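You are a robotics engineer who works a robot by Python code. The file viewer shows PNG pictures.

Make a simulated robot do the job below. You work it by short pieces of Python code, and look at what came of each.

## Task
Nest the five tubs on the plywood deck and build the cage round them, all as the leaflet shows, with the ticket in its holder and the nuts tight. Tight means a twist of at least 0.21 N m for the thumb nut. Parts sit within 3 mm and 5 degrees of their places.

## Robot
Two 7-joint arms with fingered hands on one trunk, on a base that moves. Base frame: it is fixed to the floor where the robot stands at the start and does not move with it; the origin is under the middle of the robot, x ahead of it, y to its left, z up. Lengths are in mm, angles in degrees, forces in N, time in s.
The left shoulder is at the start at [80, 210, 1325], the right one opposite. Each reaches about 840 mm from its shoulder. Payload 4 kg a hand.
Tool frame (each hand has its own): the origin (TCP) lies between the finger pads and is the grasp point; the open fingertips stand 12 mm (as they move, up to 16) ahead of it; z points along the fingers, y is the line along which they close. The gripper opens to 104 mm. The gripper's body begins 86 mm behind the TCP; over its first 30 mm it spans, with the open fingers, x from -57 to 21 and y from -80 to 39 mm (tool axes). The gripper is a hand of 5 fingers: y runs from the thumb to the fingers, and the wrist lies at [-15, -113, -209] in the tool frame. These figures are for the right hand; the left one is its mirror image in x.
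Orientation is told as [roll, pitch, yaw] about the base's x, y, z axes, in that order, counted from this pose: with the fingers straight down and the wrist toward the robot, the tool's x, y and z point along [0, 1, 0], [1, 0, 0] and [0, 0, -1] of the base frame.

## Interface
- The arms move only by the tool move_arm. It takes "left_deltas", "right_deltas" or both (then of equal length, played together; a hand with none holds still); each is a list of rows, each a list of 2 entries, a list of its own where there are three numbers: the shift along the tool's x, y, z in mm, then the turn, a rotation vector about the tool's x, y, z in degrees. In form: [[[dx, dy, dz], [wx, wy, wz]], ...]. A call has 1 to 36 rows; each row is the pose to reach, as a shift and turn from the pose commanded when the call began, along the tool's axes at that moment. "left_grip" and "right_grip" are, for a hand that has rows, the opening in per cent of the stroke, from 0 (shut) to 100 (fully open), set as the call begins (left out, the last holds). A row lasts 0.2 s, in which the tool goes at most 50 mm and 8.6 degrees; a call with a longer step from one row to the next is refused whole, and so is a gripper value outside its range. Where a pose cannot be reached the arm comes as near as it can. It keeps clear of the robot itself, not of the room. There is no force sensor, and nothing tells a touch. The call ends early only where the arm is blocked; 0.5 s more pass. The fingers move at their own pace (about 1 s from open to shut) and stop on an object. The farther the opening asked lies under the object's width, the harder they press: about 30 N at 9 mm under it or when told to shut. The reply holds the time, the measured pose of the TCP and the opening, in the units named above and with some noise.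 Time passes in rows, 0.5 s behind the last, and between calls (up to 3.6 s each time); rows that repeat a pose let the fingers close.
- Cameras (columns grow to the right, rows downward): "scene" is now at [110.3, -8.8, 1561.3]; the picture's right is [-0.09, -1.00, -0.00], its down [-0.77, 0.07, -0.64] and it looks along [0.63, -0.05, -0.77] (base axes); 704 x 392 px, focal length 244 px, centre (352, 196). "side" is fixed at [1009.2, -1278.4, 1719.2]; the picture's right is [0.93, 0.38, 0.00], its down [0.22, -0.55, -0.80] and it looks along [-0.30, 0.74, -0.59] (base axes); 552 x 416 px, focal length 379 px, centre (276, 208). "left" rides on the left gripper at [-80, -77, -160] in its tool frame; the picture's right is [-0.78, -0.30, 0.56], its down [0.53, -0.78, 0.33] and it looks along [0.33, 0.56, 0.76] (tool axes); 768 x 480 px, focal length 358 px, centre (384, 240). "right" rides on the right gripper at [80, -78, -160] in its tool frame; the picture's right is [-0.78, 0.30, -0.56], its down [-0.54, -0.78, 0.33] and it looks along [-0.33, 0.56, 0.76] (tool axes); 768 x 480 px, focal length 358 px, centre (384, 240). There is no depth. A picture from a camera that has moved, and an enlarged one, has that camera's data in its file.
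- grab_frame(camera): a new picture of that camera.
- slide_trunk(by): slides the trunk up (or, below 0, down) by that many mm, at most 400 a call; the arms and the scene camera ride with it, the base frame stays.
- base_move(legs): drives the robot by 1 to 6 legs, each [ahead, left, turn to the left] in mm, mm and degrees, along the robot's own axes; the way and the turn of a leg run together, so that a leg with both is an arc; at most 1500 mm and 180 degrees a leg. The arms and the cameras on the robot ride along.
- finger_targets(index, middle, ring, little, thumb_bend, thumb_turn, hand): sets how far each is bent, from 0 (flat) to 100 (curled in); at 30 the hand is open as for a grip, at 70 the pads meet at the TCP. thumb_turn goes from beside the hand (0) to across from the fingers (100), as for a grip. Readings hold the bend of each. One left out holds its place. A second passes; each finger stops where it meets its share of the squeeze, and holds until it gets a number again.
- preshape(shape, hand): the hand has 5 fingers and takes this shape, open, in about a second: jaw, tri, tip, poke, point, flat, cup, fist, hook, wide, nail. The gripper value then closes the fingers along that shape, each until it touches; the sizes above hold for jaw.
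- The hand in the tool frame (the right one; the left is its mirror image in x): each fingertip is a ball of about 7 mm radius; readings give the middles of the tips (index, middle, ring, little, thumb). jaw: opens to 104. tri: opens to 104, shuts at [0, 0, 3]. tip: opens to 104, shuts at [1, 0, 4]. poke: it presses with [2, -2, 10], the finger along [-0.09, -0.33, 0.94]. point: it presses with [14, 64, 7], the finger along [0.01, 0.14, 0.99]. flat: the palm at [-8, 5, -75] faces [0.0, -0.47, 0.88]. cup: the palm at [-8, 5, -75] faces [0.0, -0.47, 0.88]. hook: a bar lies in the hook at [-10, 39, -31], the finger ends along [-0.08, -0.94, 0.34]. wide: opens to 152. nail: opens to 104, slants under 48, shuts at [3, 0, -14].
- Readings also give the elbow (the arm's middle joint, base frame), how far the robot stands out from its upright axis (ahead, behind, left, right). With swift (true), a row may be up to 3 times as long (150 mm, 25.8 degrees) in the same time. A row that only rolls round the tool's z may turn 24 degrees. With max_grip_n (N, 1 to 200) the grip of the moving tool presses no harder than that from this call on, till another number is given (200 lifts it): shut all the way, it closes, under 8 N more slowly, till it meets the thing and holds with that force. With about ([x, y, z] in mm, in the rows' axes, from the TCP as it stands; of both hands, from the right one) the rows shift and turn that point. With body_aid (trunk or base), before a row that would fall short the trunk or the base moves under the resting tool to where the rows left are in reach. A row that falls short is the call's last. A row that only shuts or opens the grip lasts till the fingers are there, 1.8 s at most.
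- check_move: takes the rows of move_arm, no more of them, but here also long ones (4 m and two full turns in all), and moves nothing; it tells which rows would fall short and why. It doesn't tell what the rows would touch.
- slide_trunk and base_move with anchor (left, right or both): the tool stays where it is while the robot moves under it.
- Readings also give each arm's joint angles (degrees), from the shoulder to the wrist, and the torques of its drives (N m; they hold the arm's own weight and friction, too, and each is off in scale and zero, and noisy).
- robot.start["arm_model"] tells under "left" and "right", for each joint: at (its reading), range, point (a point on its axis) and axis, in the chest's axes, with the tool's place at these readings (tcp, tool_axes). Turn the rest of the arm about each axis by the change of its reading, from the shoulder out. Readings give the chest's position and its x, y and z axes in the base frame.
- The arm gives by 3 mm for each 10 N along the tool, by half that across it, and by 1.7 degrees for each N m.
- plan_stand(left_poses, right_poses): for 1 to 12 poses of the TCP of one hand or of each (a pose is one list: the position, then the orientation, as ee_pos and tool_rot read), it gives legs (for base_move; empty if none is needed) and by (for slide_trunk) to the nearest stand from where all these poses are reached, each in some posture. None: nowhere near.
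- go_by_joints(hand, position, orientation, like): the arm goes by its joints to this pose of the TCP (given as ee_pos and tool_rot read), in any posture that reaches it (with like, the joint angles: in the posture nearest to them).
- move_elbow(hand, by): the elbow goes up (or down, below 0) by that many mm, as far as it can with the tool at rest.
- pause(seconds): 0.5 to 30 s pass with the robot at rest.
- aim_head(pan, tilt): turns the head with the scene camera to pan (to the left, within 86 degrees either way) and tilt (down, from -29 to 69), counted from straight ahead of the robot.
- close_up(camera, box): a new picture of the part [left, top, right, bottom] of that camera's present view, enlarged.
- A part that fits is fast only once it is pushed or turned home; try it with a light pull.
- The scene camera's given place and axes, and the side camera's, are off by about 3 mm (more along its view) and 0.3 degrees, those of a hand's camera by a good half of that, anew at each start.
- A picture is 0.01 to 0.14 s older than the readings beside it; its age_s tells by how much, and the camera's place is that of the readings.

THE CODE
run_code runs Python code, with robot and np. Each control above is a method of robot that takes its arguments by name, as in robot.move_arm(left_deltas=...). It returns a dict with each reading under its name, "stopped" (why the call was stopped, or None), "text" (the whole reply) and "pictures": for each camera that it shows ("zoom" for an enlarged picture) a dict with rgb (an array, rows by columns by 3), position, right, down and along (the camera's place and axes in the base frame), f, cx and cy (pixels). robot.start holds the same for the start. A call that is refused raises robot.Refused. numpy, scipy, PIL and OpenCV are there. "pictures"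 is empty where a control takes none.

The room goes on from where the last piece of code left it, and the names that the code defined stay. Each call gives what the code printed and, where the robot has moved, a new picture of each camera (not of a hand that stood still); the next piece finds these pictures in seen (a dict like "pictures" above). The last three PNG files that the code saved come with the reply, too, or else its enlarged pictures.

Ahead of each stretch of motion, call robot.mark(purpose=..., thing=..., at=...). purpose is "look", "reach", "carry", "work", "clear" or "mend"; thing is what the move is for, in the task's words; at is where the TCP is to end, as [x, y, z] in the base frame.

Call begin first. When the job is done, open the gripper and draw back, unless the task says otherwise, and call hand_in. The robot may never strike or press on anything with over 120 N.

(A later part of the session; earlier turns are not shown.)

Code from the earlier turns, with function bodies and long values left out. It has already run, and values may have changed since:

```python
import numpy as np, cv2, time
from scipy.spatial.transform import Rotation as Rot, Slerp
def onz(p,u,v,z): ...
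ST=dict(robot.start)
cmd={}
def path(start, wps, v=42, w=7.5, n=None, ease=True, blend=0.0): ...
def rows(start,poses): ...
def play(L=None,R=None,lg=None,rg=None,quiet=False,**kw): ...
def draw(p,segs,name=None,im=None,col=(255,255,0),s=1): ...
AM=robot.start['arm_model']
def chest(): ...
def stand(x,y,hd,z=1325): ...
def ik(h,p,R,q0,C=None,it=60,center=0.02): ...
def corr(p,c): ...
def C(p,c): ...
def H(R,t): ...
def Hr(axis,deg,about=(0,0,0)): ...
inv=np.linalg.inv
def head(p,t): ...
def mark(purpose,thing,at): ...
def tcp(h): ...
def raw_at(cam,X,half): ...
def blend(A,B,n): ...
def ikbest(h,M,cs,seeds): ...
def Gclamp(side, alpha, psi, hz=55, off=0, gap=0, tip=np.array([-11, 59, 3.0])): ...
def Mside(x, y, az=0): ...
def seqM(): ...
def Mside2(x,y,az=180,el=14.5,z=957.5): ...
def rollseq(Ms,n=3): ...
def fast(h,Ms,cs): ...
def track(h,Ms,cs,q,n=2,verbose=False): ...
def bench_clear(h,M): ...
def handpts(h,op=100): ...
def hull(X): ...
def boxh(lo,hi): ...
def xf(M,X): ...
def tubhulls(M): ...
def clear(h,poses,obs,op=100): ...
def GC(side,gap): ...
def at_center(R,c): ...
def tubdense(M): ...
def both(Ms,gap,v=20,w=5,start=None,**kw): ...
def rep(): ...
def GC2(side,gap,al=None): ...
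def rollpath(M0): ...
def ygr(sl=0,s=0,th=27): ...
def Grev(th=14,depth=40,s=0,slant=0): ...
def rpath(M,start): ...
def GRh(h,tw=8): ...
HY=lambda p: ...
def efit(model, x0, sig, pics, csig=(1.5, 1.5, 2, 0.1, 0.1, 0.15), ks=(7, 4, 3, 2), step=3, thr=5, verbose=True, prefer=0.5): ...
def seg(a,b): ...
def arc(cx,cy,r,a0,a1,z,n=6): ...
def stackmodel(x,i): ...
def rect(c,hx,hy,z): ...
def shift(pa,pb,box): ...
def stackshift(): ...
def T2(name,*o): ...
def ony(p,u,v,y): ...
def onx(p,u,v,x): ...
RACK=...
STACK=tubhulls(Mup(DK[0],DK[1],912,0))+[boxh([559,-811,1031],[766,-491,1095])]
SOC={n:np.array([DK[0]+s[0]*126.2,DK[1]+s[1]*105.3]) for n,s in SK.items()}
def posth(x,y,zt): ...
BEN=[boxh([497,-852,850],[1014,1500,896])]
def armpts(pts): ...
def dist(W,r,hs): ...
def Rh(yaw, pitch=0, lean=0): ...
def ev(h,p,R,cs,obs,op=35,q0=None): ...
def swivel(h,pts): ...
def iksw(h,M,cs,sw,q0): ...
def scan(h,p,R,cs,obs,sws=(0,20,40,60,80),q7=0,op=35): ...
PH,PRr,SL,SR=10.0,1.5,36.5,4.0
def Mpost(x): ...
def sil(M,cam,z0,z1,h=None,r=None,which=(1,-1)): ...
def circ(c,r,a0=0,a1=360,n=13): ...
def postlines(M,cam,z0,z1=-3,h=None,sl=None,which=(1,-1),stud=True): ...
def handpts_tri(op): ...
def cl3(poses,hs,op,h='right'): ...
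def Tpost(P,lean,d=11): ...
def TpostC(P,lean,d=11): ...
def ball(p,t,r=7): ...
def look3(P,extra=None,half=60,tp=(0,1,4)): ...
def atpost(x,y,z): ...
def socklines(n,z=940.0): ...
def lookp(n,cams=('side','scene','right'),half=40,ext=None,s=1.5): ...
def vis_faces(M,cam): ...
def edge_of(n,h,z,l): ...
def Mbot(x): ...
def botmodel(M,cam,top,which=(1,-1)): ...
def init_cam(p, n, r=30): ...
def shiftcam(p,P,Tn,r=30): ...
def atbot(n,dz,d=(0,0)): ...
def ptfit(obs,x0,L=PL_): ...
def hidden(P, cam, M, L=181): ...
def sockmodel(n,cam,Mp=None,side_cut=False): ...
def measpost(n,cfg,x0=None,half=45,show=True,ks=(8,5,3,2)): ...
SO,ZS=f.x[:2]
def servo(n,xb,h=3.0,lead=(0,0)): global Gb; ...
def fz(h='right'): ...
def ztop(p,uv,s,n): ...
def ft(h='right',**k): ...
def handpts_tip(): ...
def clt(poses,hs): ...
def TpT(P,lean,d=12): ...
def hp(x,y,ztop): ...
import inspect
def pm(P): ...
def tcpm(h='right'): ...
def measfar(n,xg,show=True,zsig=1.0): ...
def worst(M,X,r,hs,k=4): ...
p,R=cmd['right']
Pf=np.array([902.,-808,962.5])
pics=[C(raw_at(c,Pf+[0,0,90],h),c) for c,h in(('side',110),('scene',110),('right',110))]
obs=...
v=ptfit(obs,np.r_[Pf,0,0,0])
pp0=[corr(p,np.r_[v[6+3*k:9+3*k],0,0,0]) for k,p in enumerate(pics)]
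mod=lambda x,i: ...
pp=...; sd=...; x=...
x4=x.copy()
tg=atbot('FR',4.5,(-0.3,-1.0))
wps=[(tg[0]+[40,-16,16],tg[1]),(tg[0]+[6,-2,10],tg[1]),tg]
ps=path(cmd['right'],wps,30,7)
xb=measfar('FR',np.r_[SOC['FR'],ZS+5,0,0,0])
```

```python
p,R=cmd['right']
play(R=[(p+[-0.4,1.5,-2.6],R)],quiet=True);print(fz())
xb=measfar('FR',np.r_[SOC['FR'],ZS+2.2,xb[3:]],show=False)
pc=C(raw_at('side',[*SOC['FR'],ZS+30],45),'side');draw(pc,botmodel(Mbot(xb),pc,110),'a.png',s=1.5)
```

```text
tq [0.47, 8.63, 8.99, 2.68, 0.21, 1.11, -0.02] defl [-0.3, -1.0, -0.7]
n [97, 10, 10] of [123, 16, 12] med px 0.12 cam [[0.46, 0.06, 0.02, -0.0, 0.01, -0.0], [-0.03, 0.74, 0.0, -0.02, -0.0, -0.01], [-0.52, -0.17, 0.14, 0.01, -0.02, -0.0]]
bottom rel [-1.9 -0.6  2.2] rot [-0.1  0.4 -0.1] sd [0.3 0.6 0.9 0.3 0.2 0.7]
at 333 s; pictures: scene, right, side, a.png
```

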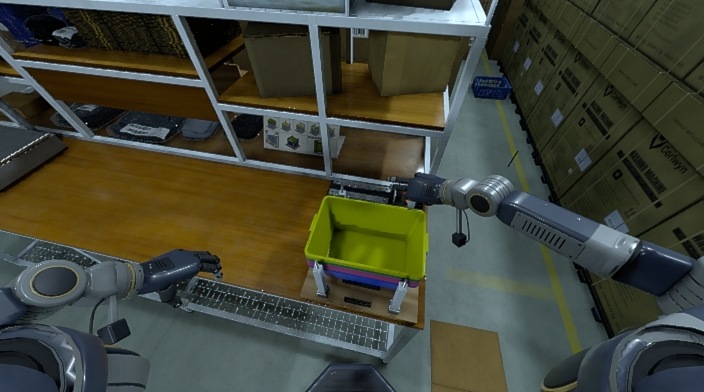

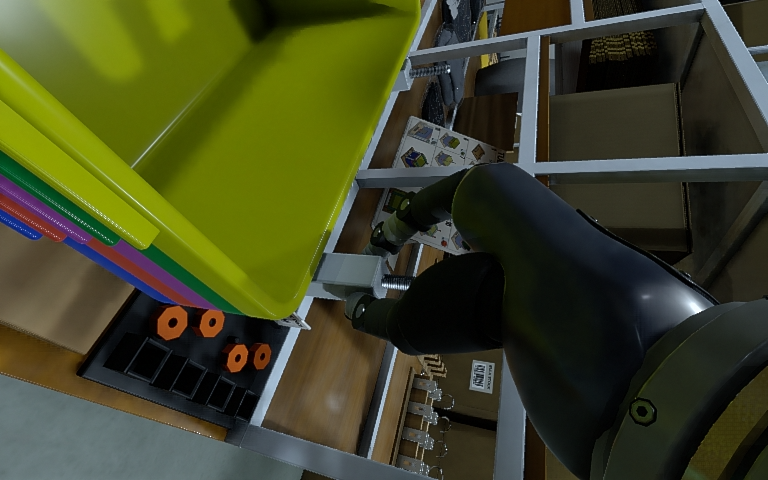

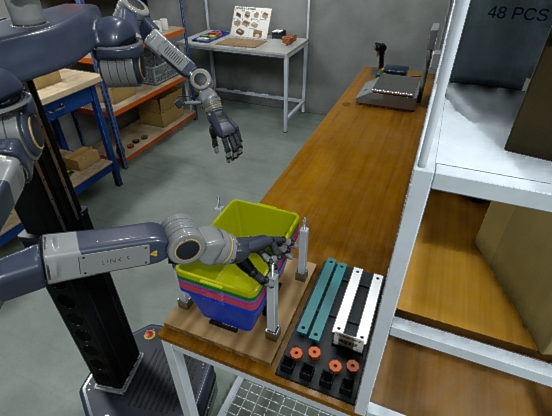

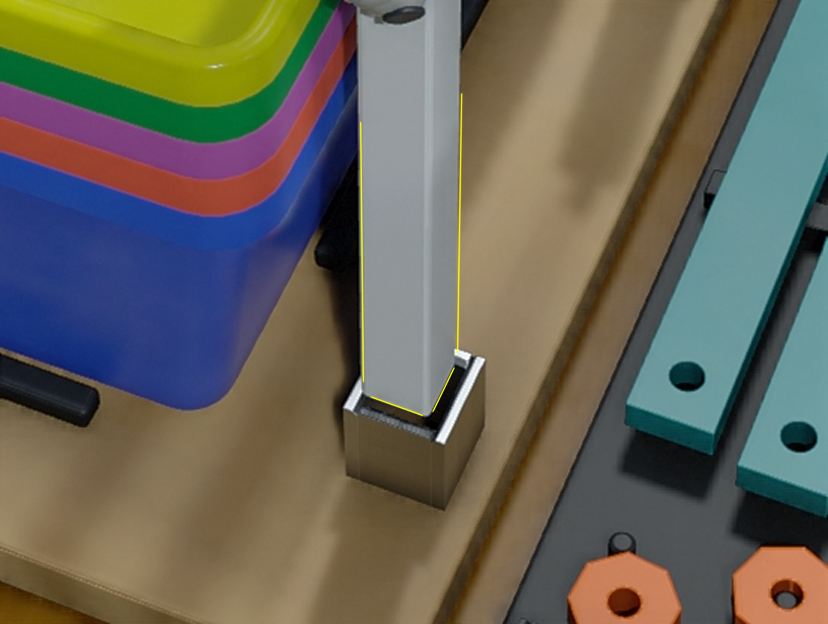

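```python
p,R=cmd['right']
play(R=[(p+[1.5,0.4,-1.0],R),(p+[1.6,0.4,-3.5],R),(p+[1.6,0.4,-6.5],R),(p+[1.6,0.4,-9.5],R)],quiet=True);print(fz(),ST['right_fingertips'])
pc=C(raw_at('side',[*SOC['FR'],ZS+30],45),'side');xg=np.r_[SOC['FR'],ZS-7,0,0,0]
draw(pc,sil(Mbot(xg),pc,15,130),'a.png',s=1.5)
```

```text
tq [0.44, 8.46, 8.99, 2.91, 0.11, 1.08, -0.01] defl [-1.0, 0.2, 0.2] [[8.6, 22.3, 3.9], [-10.9, 73.1, 2.2], [-30.1, 85.6, -13.2], [-35.6, -8.7, -67.4], [6.4, -5.8, 3.0]]
at 334 s; pictures: scene, right, side, a.png
```

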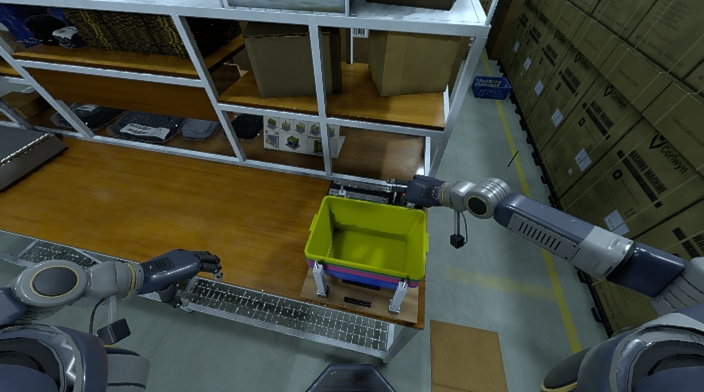

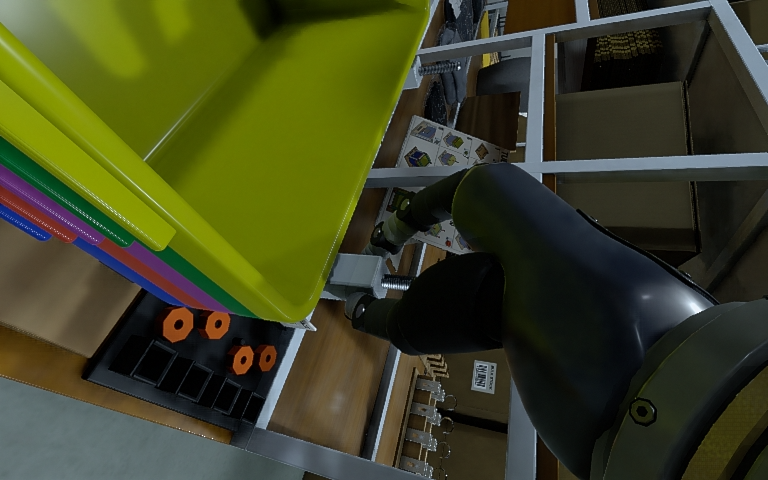

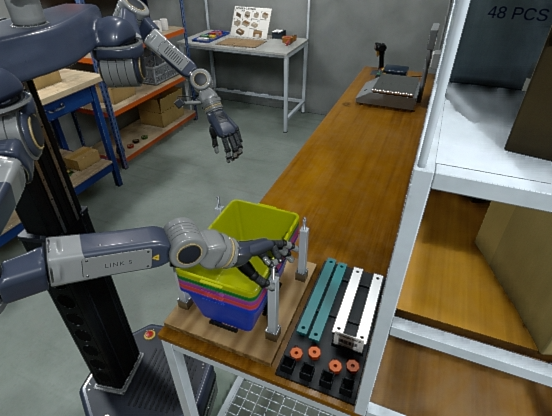

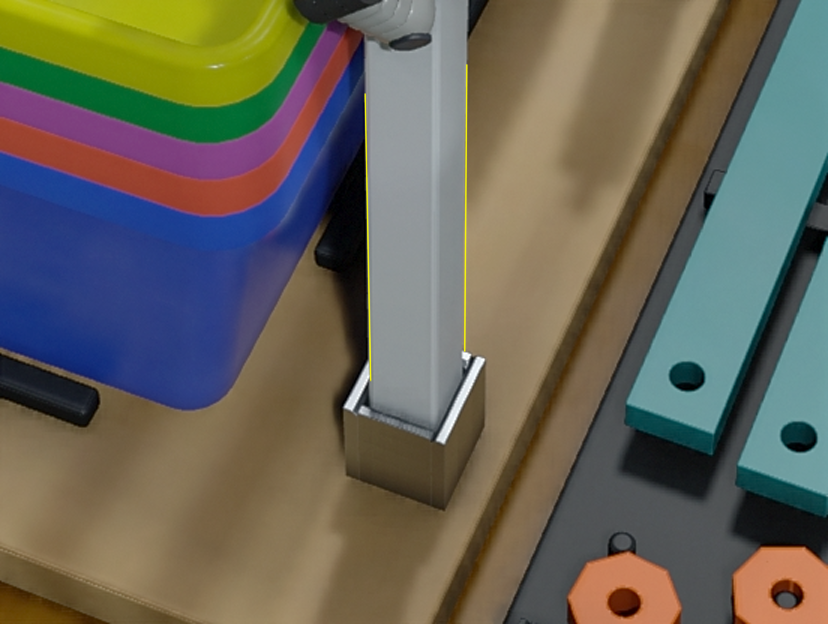

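```python
p,R=cmd['right']
ps=[(p+[0.8*k/4,0,-20.5*k/4],R) for k in (1,2,3,4)]
play(R=ps,quiet=True);print(fz(),ST['right_bend'],ST['right_ee_pos'])
mark('clear','post',cmd['right'][0]+[0,0,62])
ft(index=53,thumb_bend=53)
pc=C(raw_at('side',[*SOC['FR'],1080],45),'side')
draw(pc,pm(np.array([*SOC['FR'],1090.5]))(pc),'a.png',s=1.5)
for k in ST: print(k,ST[k] if len(str(ST[k]))<200 else '...')
```

```text
tq [0.93, 8.68, 8.84, 3.31, 0.22, 1.06, -0.04] defl [-0.3, -1.2, 0.7] [58.0, 22.0, 10.0, 100.0, 77.0, 99.0] [793.9, -770.0, 1090.5]
[52.0, 22.0, 10.0, 100.0, 51.0, 97.0] [[7.0, 30.2, 4.2], [-10.9, 73.1, 2.2], [-30.1, 85.6, -13.2], [-35.6, -8.7, -67.4], [5.6, -31.5, 2.7]] 46.1
stopped None
text ...
time 336.1
left_ee_pos [422.7, -317.7, 1118.0]
left_tool_rot [-0.2, 0.1, -27.8]
left_grip_width 60.0
left_shape wide
left_bend [47.0, 47.0, 47.0, 46.0, 48.0, 99.0]
left_fingertips [[-5.7, 36.8, 3.4], [10.9, 36.4, 4.2], [27.8, 37.8, 0.1], [43.2, 39.2, -11.9], [-0.1, -39.0, 3.0]]
left_joint angles [106.5, 102.0, -124.0, 119.8, 123.2, -26.5, -59.8]
left_joint torques [-0.26, 9.13, 2.98, 1.72, 0.2, 0.63, -0.04]
left_elbow [82.8, -234.0, 1497.1]
right_ee_pos [793.8, -769.7, 1090.4]
right_tool_rot [-37.7, -1.9, 88.4]
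right_grip_width 46.1
right_shape fingers
right_bend [52.0, 22.0, 10.0, 100.0, 51.0, 97.0]
right_fingertips [[7.0, 30.2, 4.2], [-10.9, 73.1, 2.2], [-30.1, 85.6, -13.2], [-35.6, -8.7, -67.4], [5.6, -31.5, 2.7]]
right_joint angles [61.0, 70.3, -106.4, 92.4, 71.2, -23.0, -53.4]
right_joint torques [0.7, 8.32, 7.97, 3.25, 0.18, 0.84, 0.02]
right_elbow [494.8, -1118.4, 1327.7]
trunk travel left (down, up) [-800.0, 40.0]
robot x, y, heading [202.3, -703.3, 12.0]
stands out [611.0, 270.0, 542.0, 537.0]
chest position [202.8, -701.4, 1425.2]
chest axes [[0.9779, 0.2093, -0.0016], [-0.2093, 0.9779, -0.0003], [0.0015, 0.0007, 1.0]]
head pan, tilt [-0.1, 49.9]
pictures ...
arm_model ...
left joints allow a turn about the tool's z of [180.0, 0.0]
right joints allow a turn about the tool's z of [120.0, -210.0]
at 336 s; pictures: scene, right, side, a.png
```

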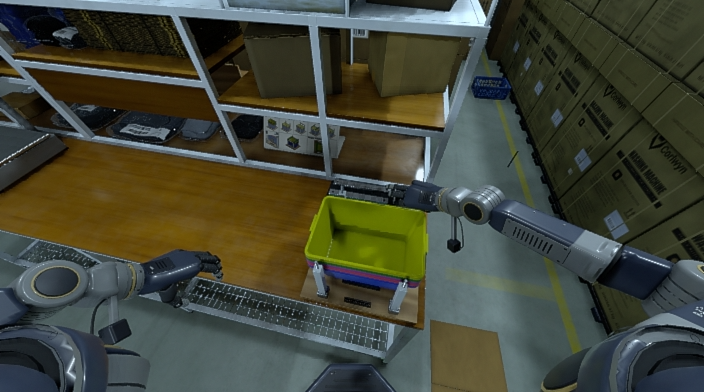

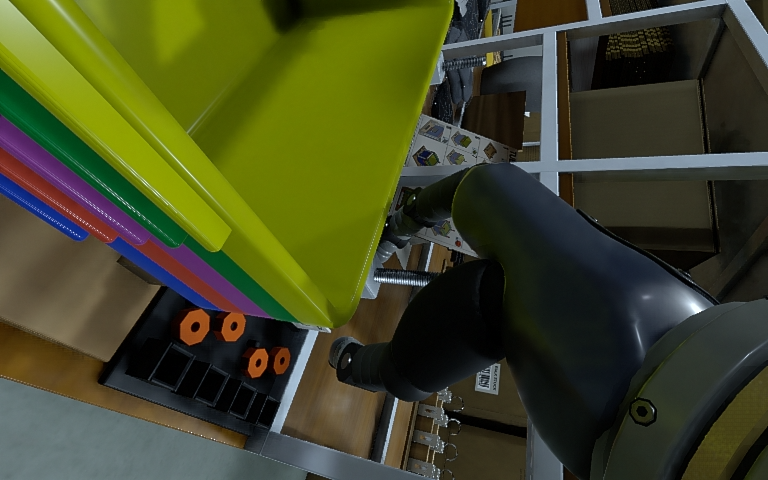

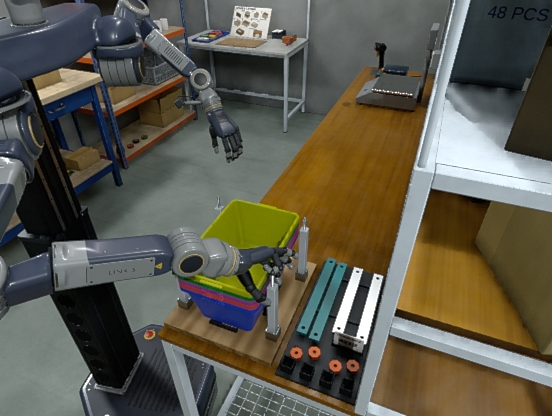

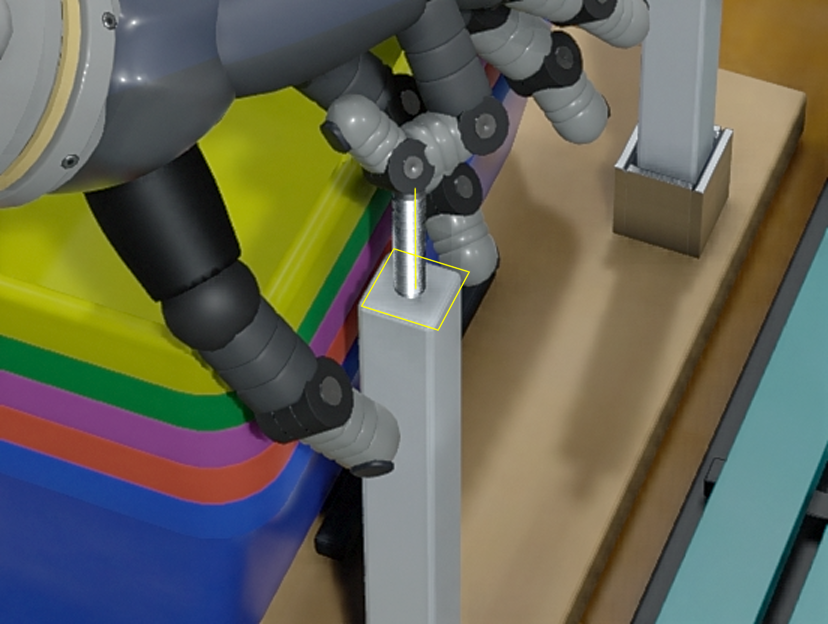

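```python
POSTS=sum([posth(*SOC[n],1090.5) for n in SOC],[])
OB=RACK+STACK+POSTS
def Tbar(c,yaw,pitch,lean,off=(-5,0,3.5)):
    R=Rh(yaw,pitch,lean);return H(R,np.array(c,float)-R@np.array(off))
tasks={'s1':(Tbar([934,-572,909.5],0,7,5),90),'s2':(Tbar([992.5,-575,909.5],0,7,5),90),
'sn':(Tbar([536.3,-651,1104],0,7,5),90),'sf':(Tbar([788.7,-651,1104],0,7,5),90),
't2':(Tbar([884.6,-590,909.5],180,9,3),-90),'t1':(Tbar([849.7,-584,909.5],180,9,3),-90),
'tl':(Tbar([662.5,-546,1104],90,9,3),0),'tr':(Tbar([662.5,-756.5,1104],90,9,3),0)}
for st in((640,-1160,85,1400),(580,-1170,80,1380),(560,-1180,75,1340),(600,-1170,80,1330)):
    cs=stand(*st);print(st)
    for k,(M,q7) in tasks.items(): print('  ',k,scan('right',M[:3,3],M[:3,:3],cs,OB,sws=(0,20,40,60,80),q7=q7))
```

```text
(640, -1160, 85, 1400)
   s1 0:30/-3 20:30/-3 40:30/-3 60:30/-3 80:30/-3 hand 1 q7 99
   s2 0:30/40 20:30/41 40:30/9 60:30/-15 80:30/-29 hand 23 q7 93
   sn 0:6/108 20:5/112 40:5/123 60:7/141 80:9/147 hand 28 q7 130
   sf 0:-4/46 20:-9/24 40:-9/45 60:-4/6 80:4/-12 hand 41 q7 94
   t2 0:-9/-1 20:-9/-1 40:-9/-1 60:-9/-1 80:-9/-1 hand 3 q7 -114
   t1 0:-9/33 20:-9/33 40:-9/33 60:-9/33 80:-9/33 hand -2 q7 -111
   tl 0:31/49 20:31/39 40:34/54 60:40/47 80:45/31 hand 29 q7 19
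   tr 0:9/88 20:8/71 40:11/22 60:18/-17 80:29/-32 hand 29 q7 27
(580, -1170, 80, 1380)
   s1 0:18/-3 20:18/-3 40:18/-3 60:18/-3 80:18/-3 hand 1 q7 95
   s2 0:14/26 20:14/41 40:14/52 60:14/49 80:14/40 hand 23 q7 91
   sn 0:2/88 20:0/74 40:0/90 60:3/116 80:6/147 hand 28 q7 121
   sf 0:-2/47 20:-6/37 40:-6/49 60:-2/35 80:5/14 hand 41 q7 86
   t2 0:-- 20:-- 40:-- 60:-- 80:-- hand 3 q7 -112
   t1 0:-- 20:-- 40:-- 60:-- 80:-- hand -2 q7 -109
   tl 0:31/46 20:32/55 40:35/49 60:41/79 80:43/62 hand 29 q7 13
   tr 0:7/81 20:7/70 40:12/46 60:20/4 80:32/-18 hand 29 q7 17
(560, -1180, 75, 1340)
   s1 0:5/-6 20:5/-3 40:5/-3 60:5/-3 80:5/-3 hand 1 q7 95
   s2 0:-9/31 20:-9/31 40:-9/31 60:-9/31 80:-9/31 hand 23 q7 88
   sn 0:3/94 20:1/82 40:2/84 60:3/105 80:6/130 hand 28 q7 118
   sf 0:-2/41 20:-6/39 40:-6/39 60:-2/56 80:5/35 hand 41 q7 83
   t2 0:-- 20:-- 40:-- 60:-- 80:-- hand 3 q7 -111
   t1 0:-- 20:-- 40:-- 60:-- 80:-- hand -2 q7 -108
   tl 0:31/47 20:32/54 40:35/54 60:40/80 80:38/91 hand 29 q7 10
   tr 0:2/73 20:3/66 40:9/63 60:18/22 80:31/11 hand 29 q7 14
(600, -1170, 80, 1330)
   s1 0:31/-3 20:31/-3 40:31/-3 60:31/-3 80:31/-3 hand 1 q7 91
   s2 0:30/27 20:30/50 40:30/29 60:30/5 80:30/-8 hand 23 q7 86
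   sn 0:0/81 20:-1/64 40:-1/77 60:0/99 80:3/125 hand 28 q7 121
   sf 0:-8/25 20:-13/15 40:-13/40 60:-8/29 80:0/7 hand 41 q7 84
   t2 0:-- 20:-- 40:-- 60:-- 80:-- hand 3 q7 -108
   t1 0:-- 20:-- 40:-- 60:-- 80:-- hand -2 q7 -105
   tl 0:26/22 20:27/31 40:30/28 60:36/65 80:38/56 hand 29 q7 14
   tr 0:-1/68 20:-1/46 40:3/49 60:13/0 80:25/-26 hand 29 q7 18
at 336 s; pictures: none, as the robot has not moved
```

```python
print(AM['right']['range'])
def scan2(M,cs,q7,obs,sws=(0,30,60,85),h='right',pr=False):
    o=[];qs=[]
    q=ikbest(h,M,cs,[[40,30,-50,70,40,-70,q7],[20,20,-20,50,0,-80,q7]])[1]
    for sw in sws:
        best=None
        for q0 in (q,[30,10+sw*.6,-sw,60,sw*.7,-70,q7]):
            q2,e,m,pts=iksw(h,M,cs,sw,q0)
            if e<1 and (best is None or m>best[0]) and q2[3]>3: best=(m,q2,pts)
        if best is None: o.append('%d:--'%sw);continue
        A,r=armpts(best[2]);o.append('%d:%d/%d'%(sw,best[0],dist(A,r,obs)));qs.append(best[1].round().astype(int).tolist())
    return ' '.join(o)+('  '+str(qs[1] if len(qs)>1 else qs) if pr else '')
for st in((640,-1160,85,1400),(600,-1170,80,1400),(680,-1150,90,1400),(640,-1200,80,1400)):
    cs=stand(*st);print(st)
    for k,(M,q7) in tasks.items(): print('  ',k,scan2(M,cs,q7,OB,pr=True))
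```

```text
[[-107.0, 107.0], [-66.0, 124.0], [-147.0, 147.0], [2.0, 147.0], [-164.0, 164.0], [-115.0, 115.0], [-172.0, 172.0]]
(640, -1160, 85, 1400)
   s1 0:30/-3 30:30/-3 60:30/-3 85:30/-3  [5, 48, -36, 33, -4, -78, 108]
   s2 0:30/40 30:30/24 60:30/-15 85:30/-30  [12, 48, -36, 33, -4, -75, 102]
   sn 0:6/108 30:5/116 60:7/141 85:10/147  [-44, 75, -31, 18, 5, -110, 136]
   sf 0:-4/46 30:-10/46 60:-4/6 85:6/-13  [-1, 49, -40, 75, 0, -125, 115]
   t2 0:-- 30:-- 60:-- 85:--  []
   t1 0:-- 30:-- 60:-- 85:--  []
   tl 0:31/49 30:33/38 60:40/47 85:43/30  [-8, 58, -36, 57, 18, -82, 34]
   tr 0:9/88 30:9/49 60:18/-17 85:32/-32  [6, 36, -56, 108, 12, -106, 52]
(600, -1170, 80, 1400)
   s1 0:12/-3 30:12/-3 60:12/-3 85:12/-3  [-3, 57, -32, 14, -4, -68, 104]
   s2 0:8/34 30:8/49 60:8/50 85:8/42  [3, 58, -31, 11, -4, -63, 99]
   sn 0:7/103 30:6/113 60:8/138 85:11/147  [-45, 74, -31, 20, 4, -109, 131]
   sf 0:0/59 30:-5/45 60:0/29 85:9/8  [-3, 51, -39, 70, 0, -120, 110]
   t2 0:-- 30:-- 60:-- 85:--  []
   t1 0:-- 30:-- 60:-- 85:--  []
   tl 0:34/63 30:36/50 60:43/74 85:43/58  [-11, 61, -34, 51, 20, -78, 28]
   tr 0:11/89 30:12/66 60:22/0 85:36/-29  [7, 36, -55, 106, 15, -103, 46]
(680, -1150, 90, 1400)
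   s1 0:33/-3 30:30/-3 60:31/-31 85:37/-46  [11, 42, -40, 44, -4, -85, 111]
   s2 0:36/53 30:32/-10 60:34/-38 85:39/-65  [19, 41, -41, 46, -5, -82, 105]
   sn 0:6/119 30:5/126 60:7/124 85:9/123  [-45, 77, -30, 14, 7, -109, 139]
   sf 0:-8/33 30:-14/37 60:-8/-11 85:4/-27  [0, 48, -42, 79, 1, -130, 120]
   t2 0:26/-1 30:26/-14 60:26/-50 85:26/-64  [18, 50, -35, 28, 56, -80, -97]
   t1 0:25/33 30:25/1 60:25/-32 85:25/-45  [13, 51, -35, 27, 56, -78, -94]
   tl 0:28/39 30:29/29 60:37/25 85:43/9  [-7, 56, -37, 62, 16, -85, 39]
   tr 0:7/77 30:6/37 60:14/-19 85:28/-27  [3, 35, -57, 108, 9, -109, 59]
(640, -1200, 80, 1400)
   s1 0:-- 30:-- 60:-- 85:--  []
   s2 0:-- 30:-- 60:-- 85:--  []
   sn 0:-- 30:-- 60:-- 85:--  []
   sf 0:2/65 30:-1/68 60:2/34 85:11/18  [-12, 57, -36, 57, 0, -116, 112]
   t2 0:-- 30:-- 60:-- 85:--  []
   t1 0:-- 30:-- 60:-- 85:--  []
   tl 0:30/80 30:30/87 60:30/93 85:30/81  [-20, 69, -32, 33, 20, -71, 28]
   tr 0:14/96 30:14/59 60:24/4 85:37/-26  [-4, 41, -49, 96, 14, -100, 47]
at 336 s; pictures: none, as the robot has not moved
```

```python
def TbarL(c,yaw,pitch,lean,off=(5,0,3.5)):
    R=Rh(yaw,pitch,lean);return H(R,np.array(c,float)-R@np.array(off))
tasksL={'s1':(TbarL([934,-572,909.5],0,10,-2),-90),'s2':(TbarL([992.5,-575,909.5],0,8,-2),-90),
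'sn':(TbarL([536.3,-651,1104],0,10,-2),-90),'sf':(TbarL([788.7,-651,1104],0,8,-2),-90),
't2':(TbarL([884.6,-590,909.5],180,9,-3),90),'t1':(TbarL([849.7,-584,909.5],180,9,-3),90),
'tl':(TbarL([662.5,-546,1104],90,9,-3),0),'tr':(TbarL([662.5,-756.5,1104],90,9,-3),0)}
print(AM['left']['range'],ST['left_joint angles'])
def scan2(M,cs,q7,obs,sws=(0,30,60,85),h='left',pr=False):
    o=[];qs=[]
    q=ikbest(h,M,cs,[[40,30,-50,70,40,-70,q7],[20,20,-20,50,0,-80,-q7]])[1]
    for sw in sws:
        best=None
        for q0 in (q,[30,10+sw*.6,-sw,60,sw*.7,-70,q7],[30,10+sw*.6,-sw,60,sw*.7,-70,-q7]):
            q2,e,m,pts=iksw(h,M,cs,sw,q0)
            if e<1 and (best is None or m>best[0]) and q2[3]>3 and q2[5]<0: best=(m,q2,pts)
        if best is None: o.append('%d:--'%sw);continue
        A,r=armpts(best[2]);o.append('%d:%d/%d'%(sw,best[0],dist(A,r,obs)));qs.append(best[1].round().astype(int).tolist())
    X,rr=handpts(h,35);k=X[:,2]<-30
    return ' '.join(o)+' hand %d'%dist(X[k]@M[:3,:3].T+M[:3,3],rr[k],obs)+('  '+str(qs[-2] if len(qs)>1 else qs) if pr else '')
for st in((1000,-1150,90,1400),(1050,-1150,90,1400),(1050,-1170,80,1380),(950,-1150,90,1380)):
    cs=stand(*st);print(st)
    for k,(M,q7) in tasksL.items(): print('  ',k,scan2(M,cs,q7,OB,pr=True))
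```

```text
[[-107.0, 107.0], [-66.0, 124.0], [-147.0, 147.0], [2.0, 147.0], [-164.0, 164.0], [-115.0, 115.0], [-172.0, 172.0]] [106.5, 102.0, -124.0, 119.8, 123.2, -26.5, -59.8]
(1000, -1150, 90, 1400)
   s1 0:19/5 30:19/8 60:19/8 85:19/8 hand 12  [3, 58, -65, 21, 85, -65, -84]
   s2 0:13/24 30:13/16 60:13/26 85:13/32 hand 24  [-6, 60, -64, 15, 89, -62, -83]
   sn 0:-4/55 30:2/75 60:11/116 85:20/153 hand 29  [55, 73, -64, 40, 85, -103, -105]
   sf 0:-6/10 30:6/37 60:24/76 85:39/150 hand 42  [47, 65, -71, 76, 88, -90, -65]
   t2 0:26/-1 30:24/-1 60:27/-1 85:32/-1 hand 3  [-1, 54, -71, 37, 30, -88, 133]
   t1 0:27/19 30:25/-5 60:27/5 85:33/24 hand 5  [5, 53, -72, 39, 29, -87, 130]
   tl 0:25/25 30:31/49 60:43/88 85:43/151 hand 29  [50, 66, -69, 68, 57, -71, 12]
   tr 0:4/84 30:17/100 60:14/127 85:15/151 hand 29  [93, 57, -87, 116, 55, -79, 18]
(1050, -1150, 90, 1400)
   s1 0:21/8 30:21/7 60:21/8 85:21/8 hand 12  [10, 58, -66, 24, 85, -68, -87]
   s2 0:20/25 30:20/17 60:20/22 85:20/30 hand 24  [3, 58, -66, 22, 87, -65, -84]
   sn 0:1/99 30:5/109 60:10/137 85:15/153 hand 29  [51, 78, -62, 23, 82, -104, -118]
   sf 0:-8/17 30:4/43 60:21/91 85:36/150 hand 42  [51, 66, -70, 72, 89, -93, -72]
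   t2 0:26/-1 30:24/-1 60:27/-1 85:32/-1 hand 3  [9, 52, -73, 43, 28, -88, 130]
   t1 0:28/33 30:25/4 60:28/10 85:34/24 hand 5  [13, 52, -74, 44, 27, -87, 126]
   tl 0:26/37 30:33/60 60:45/96 85:43/151 hand 29  [53, 68, -68, 63, 61, -70, 4]
   tr 0:4/77 30:18/103 60:10/133 85:10/151 hand 29  [96, 58, -83, 109, 61, -78, 8]
(1050, -1170, 80, 1380)
   s1 0:29/8 30:35/-13 60:35/8 85:35/8 hand 12  [29, 56, -70, 37, 82, -70, -81]
   s2 0:32/26 30:34/-2 60:34/7 85:34/32 hand 24  [23, 56, -70, 37, 84, -67, -77]
   sn 0:-1/85 30:2/96 60:7/125 85:13/142 hand 29  [64, 79, -62, 24, 82, -107, -119]
   sf 0:-13/0 30:0/26 60:18/89 85:33/142 hand 42  [65, 67, -70, 76, 91, -96, -71]
   t2 0:22/-1 30:18/-1 60:22/-1 85:29/-1 hand 3  [26, 52, -77, 54, 28, -93, 130]
   t1 0:24/33 30:20/1 60:23/-2 85:30/18 hand 5  [31, 51, -77, 54, 27, -91, 126]
   tl 0:22/20 30:29/43 60:40/94 85:37/143 hand 29  [67, 69, -67, 66, 63, -73, 3]
   tr 0:0/64 30:10/96 60:-2/132 85:-3/151 hand 29  [109, 60, -80, 110, 65, -80, 5]
(950, -1150, 90, 1380)
   s1 0:19/-1 30:19/4 60:19/7 85:19/6 hand 12  [-3, 60, -65, 21, 85, -65, -77]
   s2 0:9/17 30:9/14 60:9/24 85:9/33 hand 24  [-13, 63, -62, 11, 89, -62, -79]
   sn 0:-10/40 30:0/68 60:11/105 85:22/153 hand 29  [56, 72, -65, 53, 88, -103, -94]
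   sf 0:-6/1 30:7/21 60:25/63 85:41/147 hand 42  [41, 66, -70, 78, 88, -89, -57]
   t2 0:23/-1 30:22/-1 60:24/-1 85:29/-1 hand 3  [-10, 57, -68, 32, 32, -90, 135]
   t1 0:24/8 30:22/-10 60:24/0 85:29/19 hand 5  [-3, 56, -70, 36, 31, -90, 133]
   tl 0:21/4 30:27/30 60:40/71 85:41/149 hand 29  [46, 67, -69, 73, 55, -75, 20]
   tr 0:1/74 30:12/91 60:22/119 85:22/151 hand 29  [85, 59, -85, 121, 53, -84, 30]
at 336 s; pictures: none, as the robot has not moved
```

```python
mark('look','aisle at the bench end',cmd['right'][0])
r=head(-70,25)
p=robot.grab_frame(camera='scene')['pictures']['scene']
way=np.array([[202,-703,0],[175,-1000,0],[300,-1170,0],[1030,-1160,0]],float)
draw(p,[ball(p,np.array([1009.2,-1278.4,1719.2]),30) if False else circ([1009.2,-1278.4,1719.2],30),way[2:],circ([1030,-1160,0],300)],'a.png',s=2)
```

```text
at 338 s; pictures: scene, side, a.png
```

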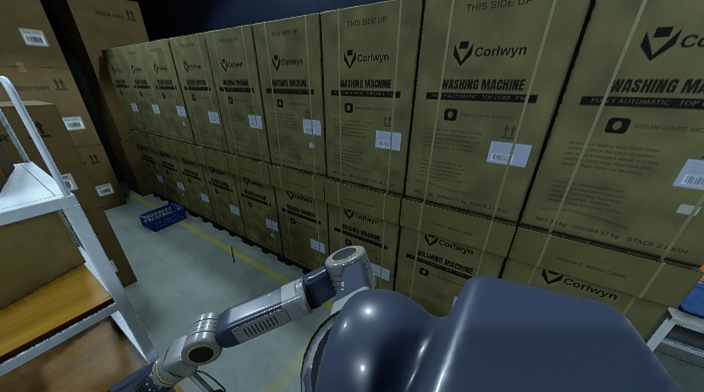

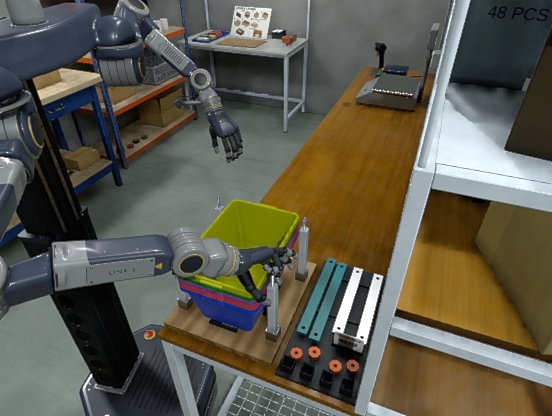

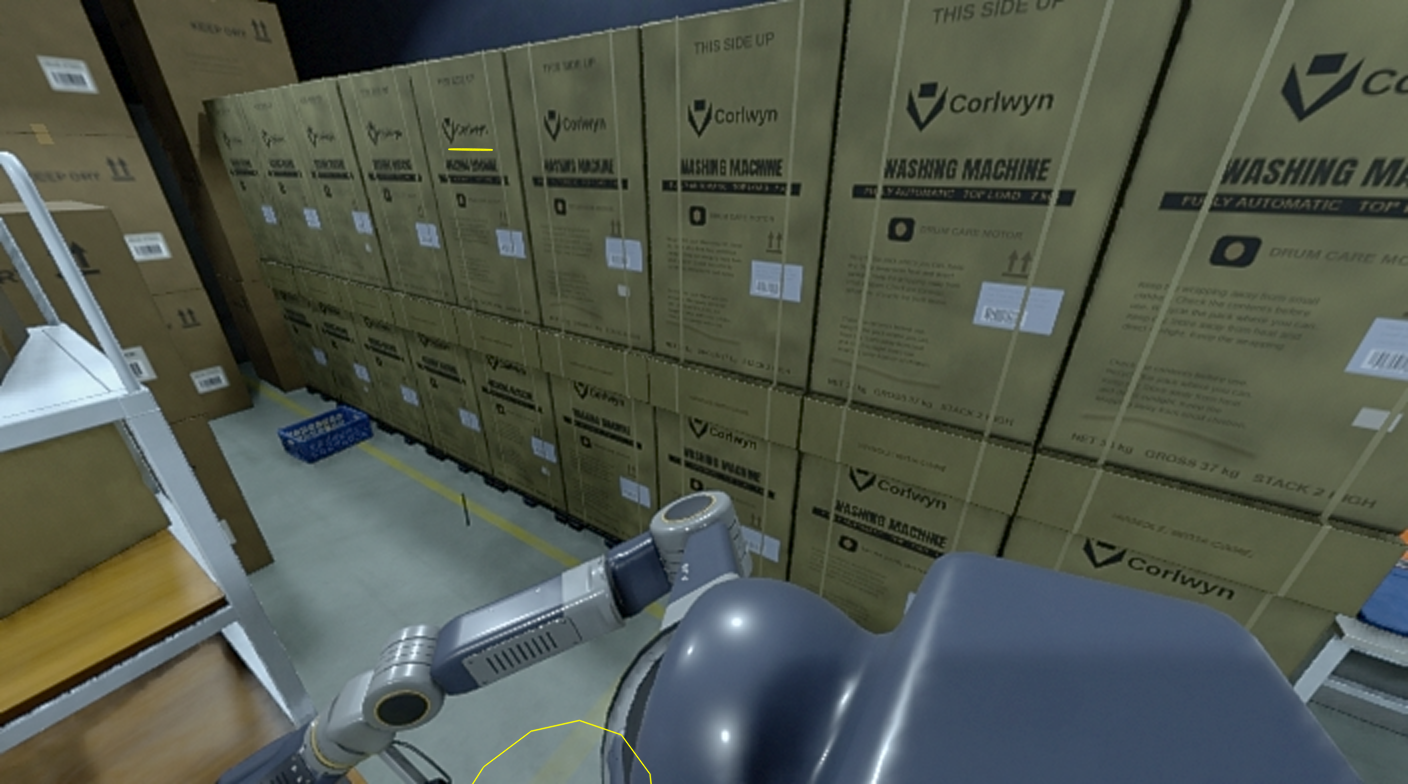

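```python
for uv in((580,532),(460,470),(273,562),(466,520)): print(onz(p,uv[0]/2,uv[1]/2,0).round())
bx,by,bh=ST['robot x, y, heading']
def loc2w(pl,R,b=None):
    b=b or ST['robot x, y, heading'];Rz=Hr([0,0,1],b[2])[:3,:3];return Rz@np.array(pl,float)+[b[0],b[1],0],Rz@R
cs=chest()
# right arm: lift, come back, hang at the side
p0,R0_=cmd['right']
Rp=loc2w([210,-340,1000],Rh(62,0,-8))
wR=[(p0+[2,0,62],R0_),(p0+[-30,-70,84],R0_),(np.array([640,-940,1150.]),Rh(84,0,-24)),Rp]
psR=path(cmd['right'],wR,44,7)
q=np.array(ST['right_joint angles']);out=[]
for pp,RR in psR:
    q,ep,er,mg,pts=ik('right',pp,RR,q,cs,it=14,center=.05);out.append(round(mg))
print(len(psR),out,q.round(),pts[3].round(),clt(psR,POSTS+STACK))
Lp=loc2w([450,190,1195],Rh(-80,10,-2))
psL=path(cmd['left'],[Lp],44,7,n=len(psR))
q=np.array(ST['left_joint angles']);out=[]
for pp,RR in psL:
    q,ep,er,mg,pts=ik('left',pp,RR,q,cs,it=14,center=.05);out.append(round(mg))
print(out,q.round(),pts[3].round(),Lp[0].round(),clear('left',psL,{'o':OB},60))
r=robot.check_move(left_deltas=rows(cmd['left'],psL),right_deltas=rows(cmd['right'],psR));print(r['text'][:600])
for b in((175,-1000,30),(300,-1170,60),(660,-1190,70),(1030,-1160,80)):
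    a=loc2w([450,190,1195],Rh(-80,10,-2),b);c=loc2w([210,-340,1000],Rh(62,0,-8),b);print(b,a[0].round(),clear('left',[a],{'o':OB},60),c[0].round(),clear('right',[c],{'o':OB+BEN},60))
```

```text
[ 1854. -2095.     0.]
[ 2879. -2106.     0.]
[ 2925. -1175.     0.]
[ 2428. -1842.     0.]
14 [45, 44, 36, 29, 21, 14, 7, 1, 1, 1, 1, 1, 1, 1] [ 106.   91. -146.  107.  138.  -26. -116.] [  290. -1187.  1448.] [7, 12, 23, 44, 38, 52, 56, 51, 50, 61, 72, 83, 94, 99]
[2, 5, 8, 11, 15, 19, 23, 28, 33, 37, 40, 38, 36, 35] [ 54.  80. -81.  93. 100. -80. -42.] [ 337. -201. 1370.] [ 603. -424. 1195.] {'o': (np.float64(61.9), 8, 14)}
right hand would fall short: row 13, 14 (row 13: joint 1, 3 at its end (1 is at the shoulder); short by 10.0 mm and 1.0 degrees; another posture of the arm reaches the last pose; with body_aid the robot looks for a place from which the rows are in reach)
left fingertips at the last pose, as now bent (base frame): [[611.0, -459.0, 1184.0], [626.0, -453.0, 1184.0], [643.0, -448.0, 1187.0], [659.0, -446.0, 1198.0], [589.0, -387.0, 1198.0]]
right fingertips at the last pose, as now bent (base frame): [[481.0, -962.0, 994.0], [510.0, -926.0, 998.0], [529.0, -918.0, 1016.0], [501.0, -1009.0, 1070.0]
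(175, -1000, 30) [ 470. -610. 1195.] {'o': (np.float64(64.4), 0, 1)} [  527. -1189.  1000.] {'o': (np.float64(281.5), 0, 1)}
(300, -1170, 60) [ 360. -685. 1195.] {'o': (np.float64(104.1), 0, 1)} [  699. -1158.  1000.] {'o': (np.float64(245.1), 0, 1)}
(660, -1190, 70) [ 635. -702. 1195.] {'o': (np.float64(63.9), 0, 1)} [ 1051. -1109.  1000.] {'o': (np.float64(194.3), 0, 1)}
(1030, -1160, 80) [ 921. -684. 1195.] {'o': (np.float64(30.5), 0, 1)} [ 1401. -1012.  1000.] {'o': (np.float64(102.7), 0, 1)}
at 338 s; pictures: scene, side
```

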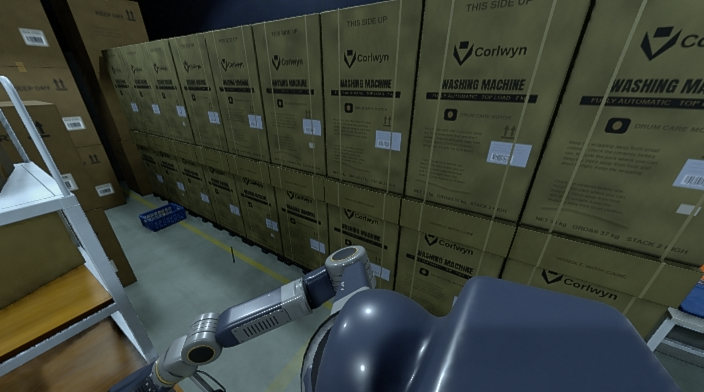

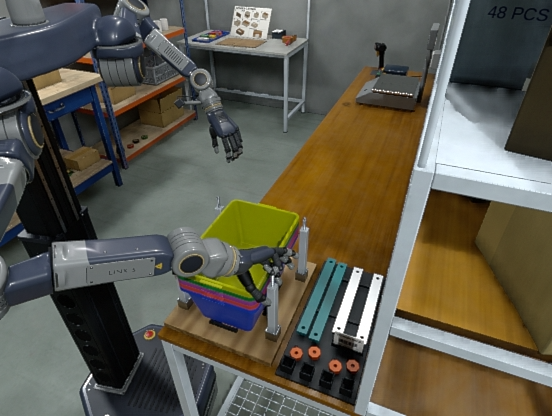

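```python
for pl,Rl in(([260,-440,1000],Rh(40,0,-10)),([280,-480,1060],Rh(10,0,-15)),([270,-420,950],Rh(20,0,0)),([280,-470,1000],Rh(0,0,0))):
    Rp=loc2w(pl,Rl)
    wR=[(p0+[2,0,62],R0_),(p0+[-20,-70,84],R0_),(np.array([690,-960,1150.]),Slerp([0,1],Rot.from_matrix([R0_,Rp[1]]))(.45).as_matrix()),Rp]
    psR=path(cmd['right'],wR,44,7.5)
    q=np.array(ST['right_joint angles']);out=[]
    for pp,RR in psR:
        q,ep,er,mg,pts=ik('right',pp,RR,q,cs,it=14,center=.05);out.append(round(mg))
    c=loc2w(pl,Rl,(1030,-1160,80))
    print(pl,len(psR),out,q.round(),pts[3].round(),min(clt(psR[3:],POSTS+STACK)),c[0].round(),clear('right',[c],{'o':OB+BEN},60))
    r=robot.check_move(right_deltas=rows(cmd['right'],psR));print(r['text'][:150].split('\n')[0])
```

```text
[260, -440, 1000] 13 [45, 44, 35, 28, 20, 12, 5, 1, 1, 1, 1, 1, 1] [ 106.   92. -144.   96.  163.  -21. -123.] [  289. -1187.  1451.] 43 [1508. -980. 1000.] {'o': (np.float64(82.0), 0, 1)}
every row is in reach
[280, -480, 1060] 14 [45, 44, 36, 29, 22, 15, 8, 2, 2, 1, 1, 1, 1, 1] [ 106.  103. -144.  110.  -41.   -7.  109.] [  290. -1176.  1510.] 40 [1551. -968. 1060.] {'o': (np.float64(59.8), 0, 1)}
every row is in reach
[270, -420, 950] 15 [45, 44, 37, 30, 23, 17, 10, 5, 1, 2, 1, 1, 1, 1, 1] [ 106.   81. -145.   92.  156.  -12. -100.] [  289. -1187.  1397.] 40 [1491. -967.  950.] {'o': (np.float64(59.8), 0, 1)}
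every row is in reach
[280, -470, 1000] 16 [45, 44, 36, 29, 24, 18, 12, 7, 1, 2, 2, 2, 2, 1, 1, 1] [ 106.   91. -144.   98.  163.   -3.  -85.] [  289. -1187.  1448.] 42 [1541. -966. 1000.] {'o': (np.float64(75.3), 0, 1)}
every row is in reach
at 338 s; pictures: scene, side
```

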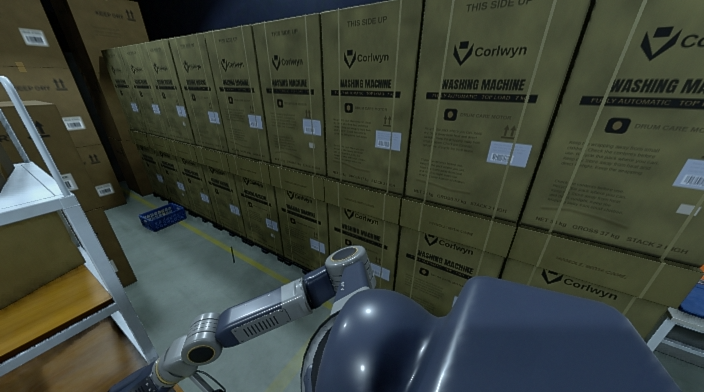

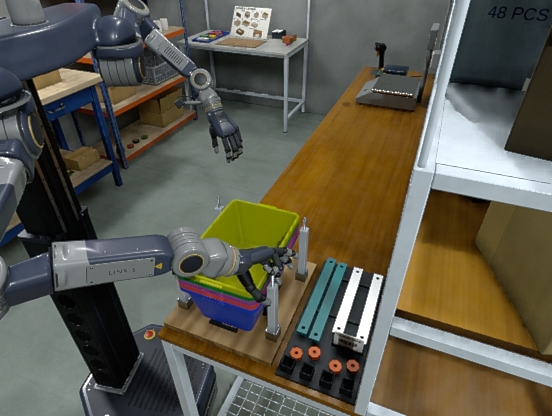

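```python
Rp=loc2w([260,-440,1000],Rh(40,0,-10))
wR=[(p0+[2,0,62],R0_),(p0+[-20,-70,84],R0_),(np.array([690,-960,1150.]),Slerp([0,1],Rot.from_matrix([R0_,Rp[1]]))(.45).as_matrix()),Rp]
psR=path(cmd['right'],wR,42,7.5)
Lp=loc2w([450,215,1195],Rh(-80,10,-2))
psL=path(cmd['left'],[Lp],44,7,n=len(psR))
mark('clear','post',Rp[0])
play(L=psL,R=psR,lg=24)
print(ST['left_fingertips'],ST['stands out'])
stackshift();
```

```text
left pos [598.0, -399.7, 1193.6] rot [-2.0, 10.2, -68.5] w 36.6 | cmd [ 597.8 -399.4 1195. ] [ -2.   10.  -68.4] q [57.5, 98.0, -99.0, 92.0, 120.5, -64.7, -53.5] elbow [315.0, -196.9, 1471.3]
right pos [550.5, -1080.2, 999.5] rot [-9.8, 0.2, 52.4] w 46.0 | cmd [  548.1 -1079.6  1000. ] [-10.   0.  52.] q [107.3, 91.3, -143.6, 96.5, 162.4, -21.4, -123.8] elbow [284.9, -1189.2, 1448.9]
[[-6.5, 24.1, 4.0], [10.8, 25.2, 3.9], [28.0, 25.6, 0.2], [43.5, 27.3, -12.1], [-0.7, -26.0, 3.2]] [523.0, 270.0, 541.0, 555.0]
910 [-2.22, -0.14, 0.0]
910 [-1.93, -0.41, 0.0]
1060 [-2.36, 0.06, 0.0]
at 342 s; pictures: scene, right, left, side, 897_zoom.png
```

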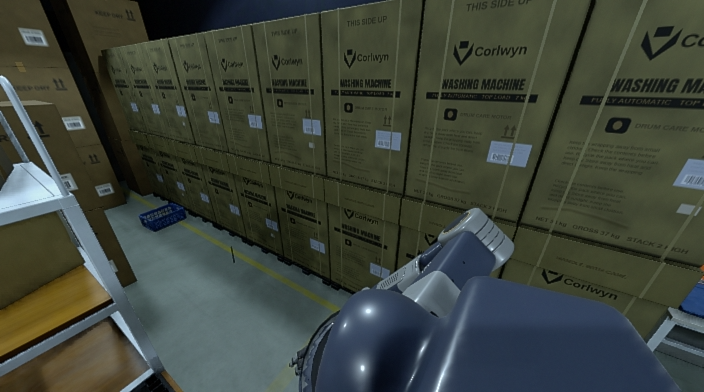

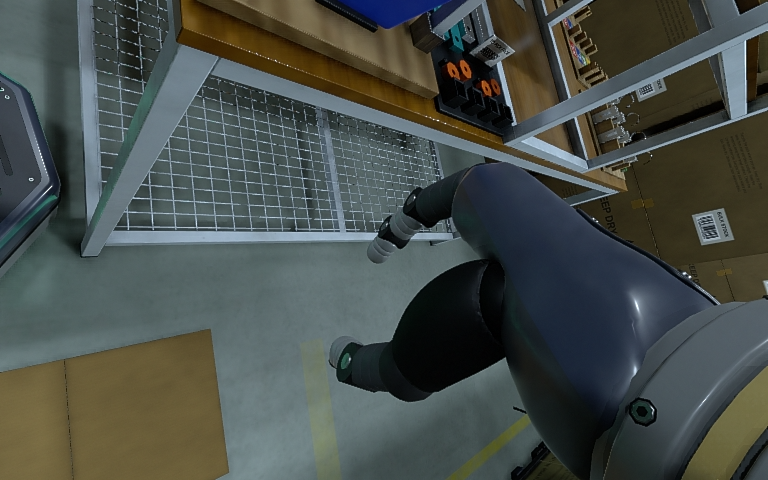

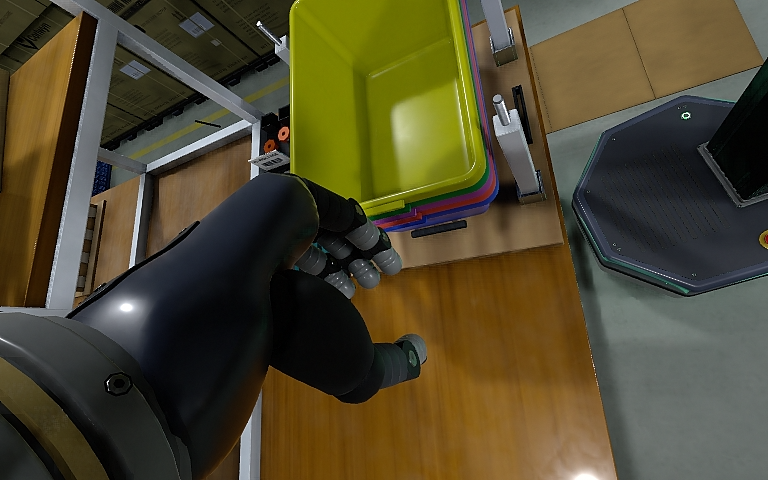

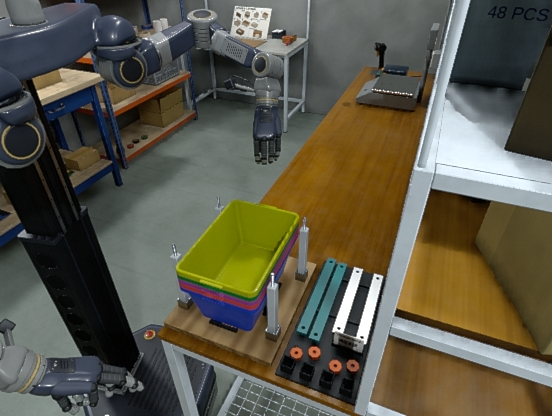

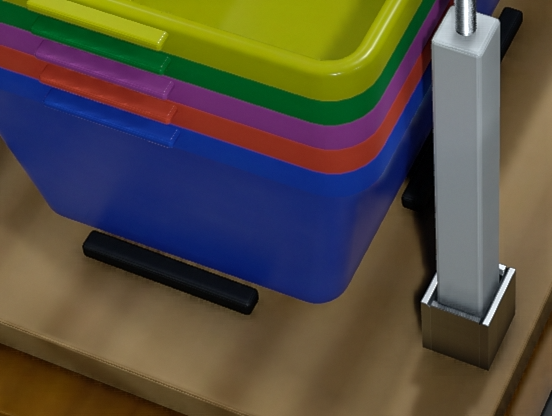

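```python
REF={}
for n in SOC: REF[n]=C(raw_at('side',[*SOC[n],1080],40),'side')
for n,P in(('tr1',[920,-770,910]),('tr2',[920,-660,910]),('tr3',[920,-510,910])): REF[n]=C(raw_at('side',P,80),'side')
REF['holdL']=C(raw_at('left',[528,-651,920],60),'left')
REF['NLl']=C(raw_at('left',[*SOC['NL'],1100],40),'left')
im=np.vstack([np.hstack([REF['NL']['rgb'],REF['FL']['rgb']]),np.hstack([REF['NR']['rgb'],REF['FR']['rgb']])])
from PIL import Image
Image.fromarray(im).save('a.png')
im=np.hstack([REF['tr1']['rgb'],REF['tr2']['rgb'],REF['tr3']['rgb']]);Image.fromarray(im).save('b.png')
im=np.hstack([REF['holdL']['rgb'],REF['NLl']['rgb']]);Image.fromarray(im).save('c.png')
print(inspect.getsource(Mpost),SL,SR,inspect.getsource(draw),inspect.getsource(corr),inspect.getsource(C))
```

```text
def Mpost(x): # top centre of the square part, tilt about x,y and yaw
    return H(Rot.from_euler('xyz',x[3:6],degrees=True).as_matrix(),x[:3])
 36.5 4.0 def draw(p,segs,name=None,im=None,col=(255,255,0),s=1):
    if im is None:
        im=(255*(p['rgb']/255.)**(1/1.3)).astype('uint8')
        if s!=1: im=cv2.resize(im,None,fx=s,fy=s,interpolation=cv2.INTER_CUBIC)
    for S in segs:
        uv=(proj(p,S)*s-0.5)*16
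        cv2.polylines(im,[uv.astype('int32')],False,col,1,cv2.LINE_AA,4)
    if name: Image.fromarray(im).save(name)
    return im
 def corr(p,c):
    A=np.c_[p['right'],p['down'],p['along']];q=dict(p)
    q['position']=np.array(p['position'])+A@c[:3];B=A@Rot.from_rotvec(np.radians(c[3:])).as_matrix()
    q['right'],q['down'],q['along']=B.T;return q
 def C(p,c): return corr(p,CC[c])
at 342 s; pictures: a.png, b.png, c.png
```

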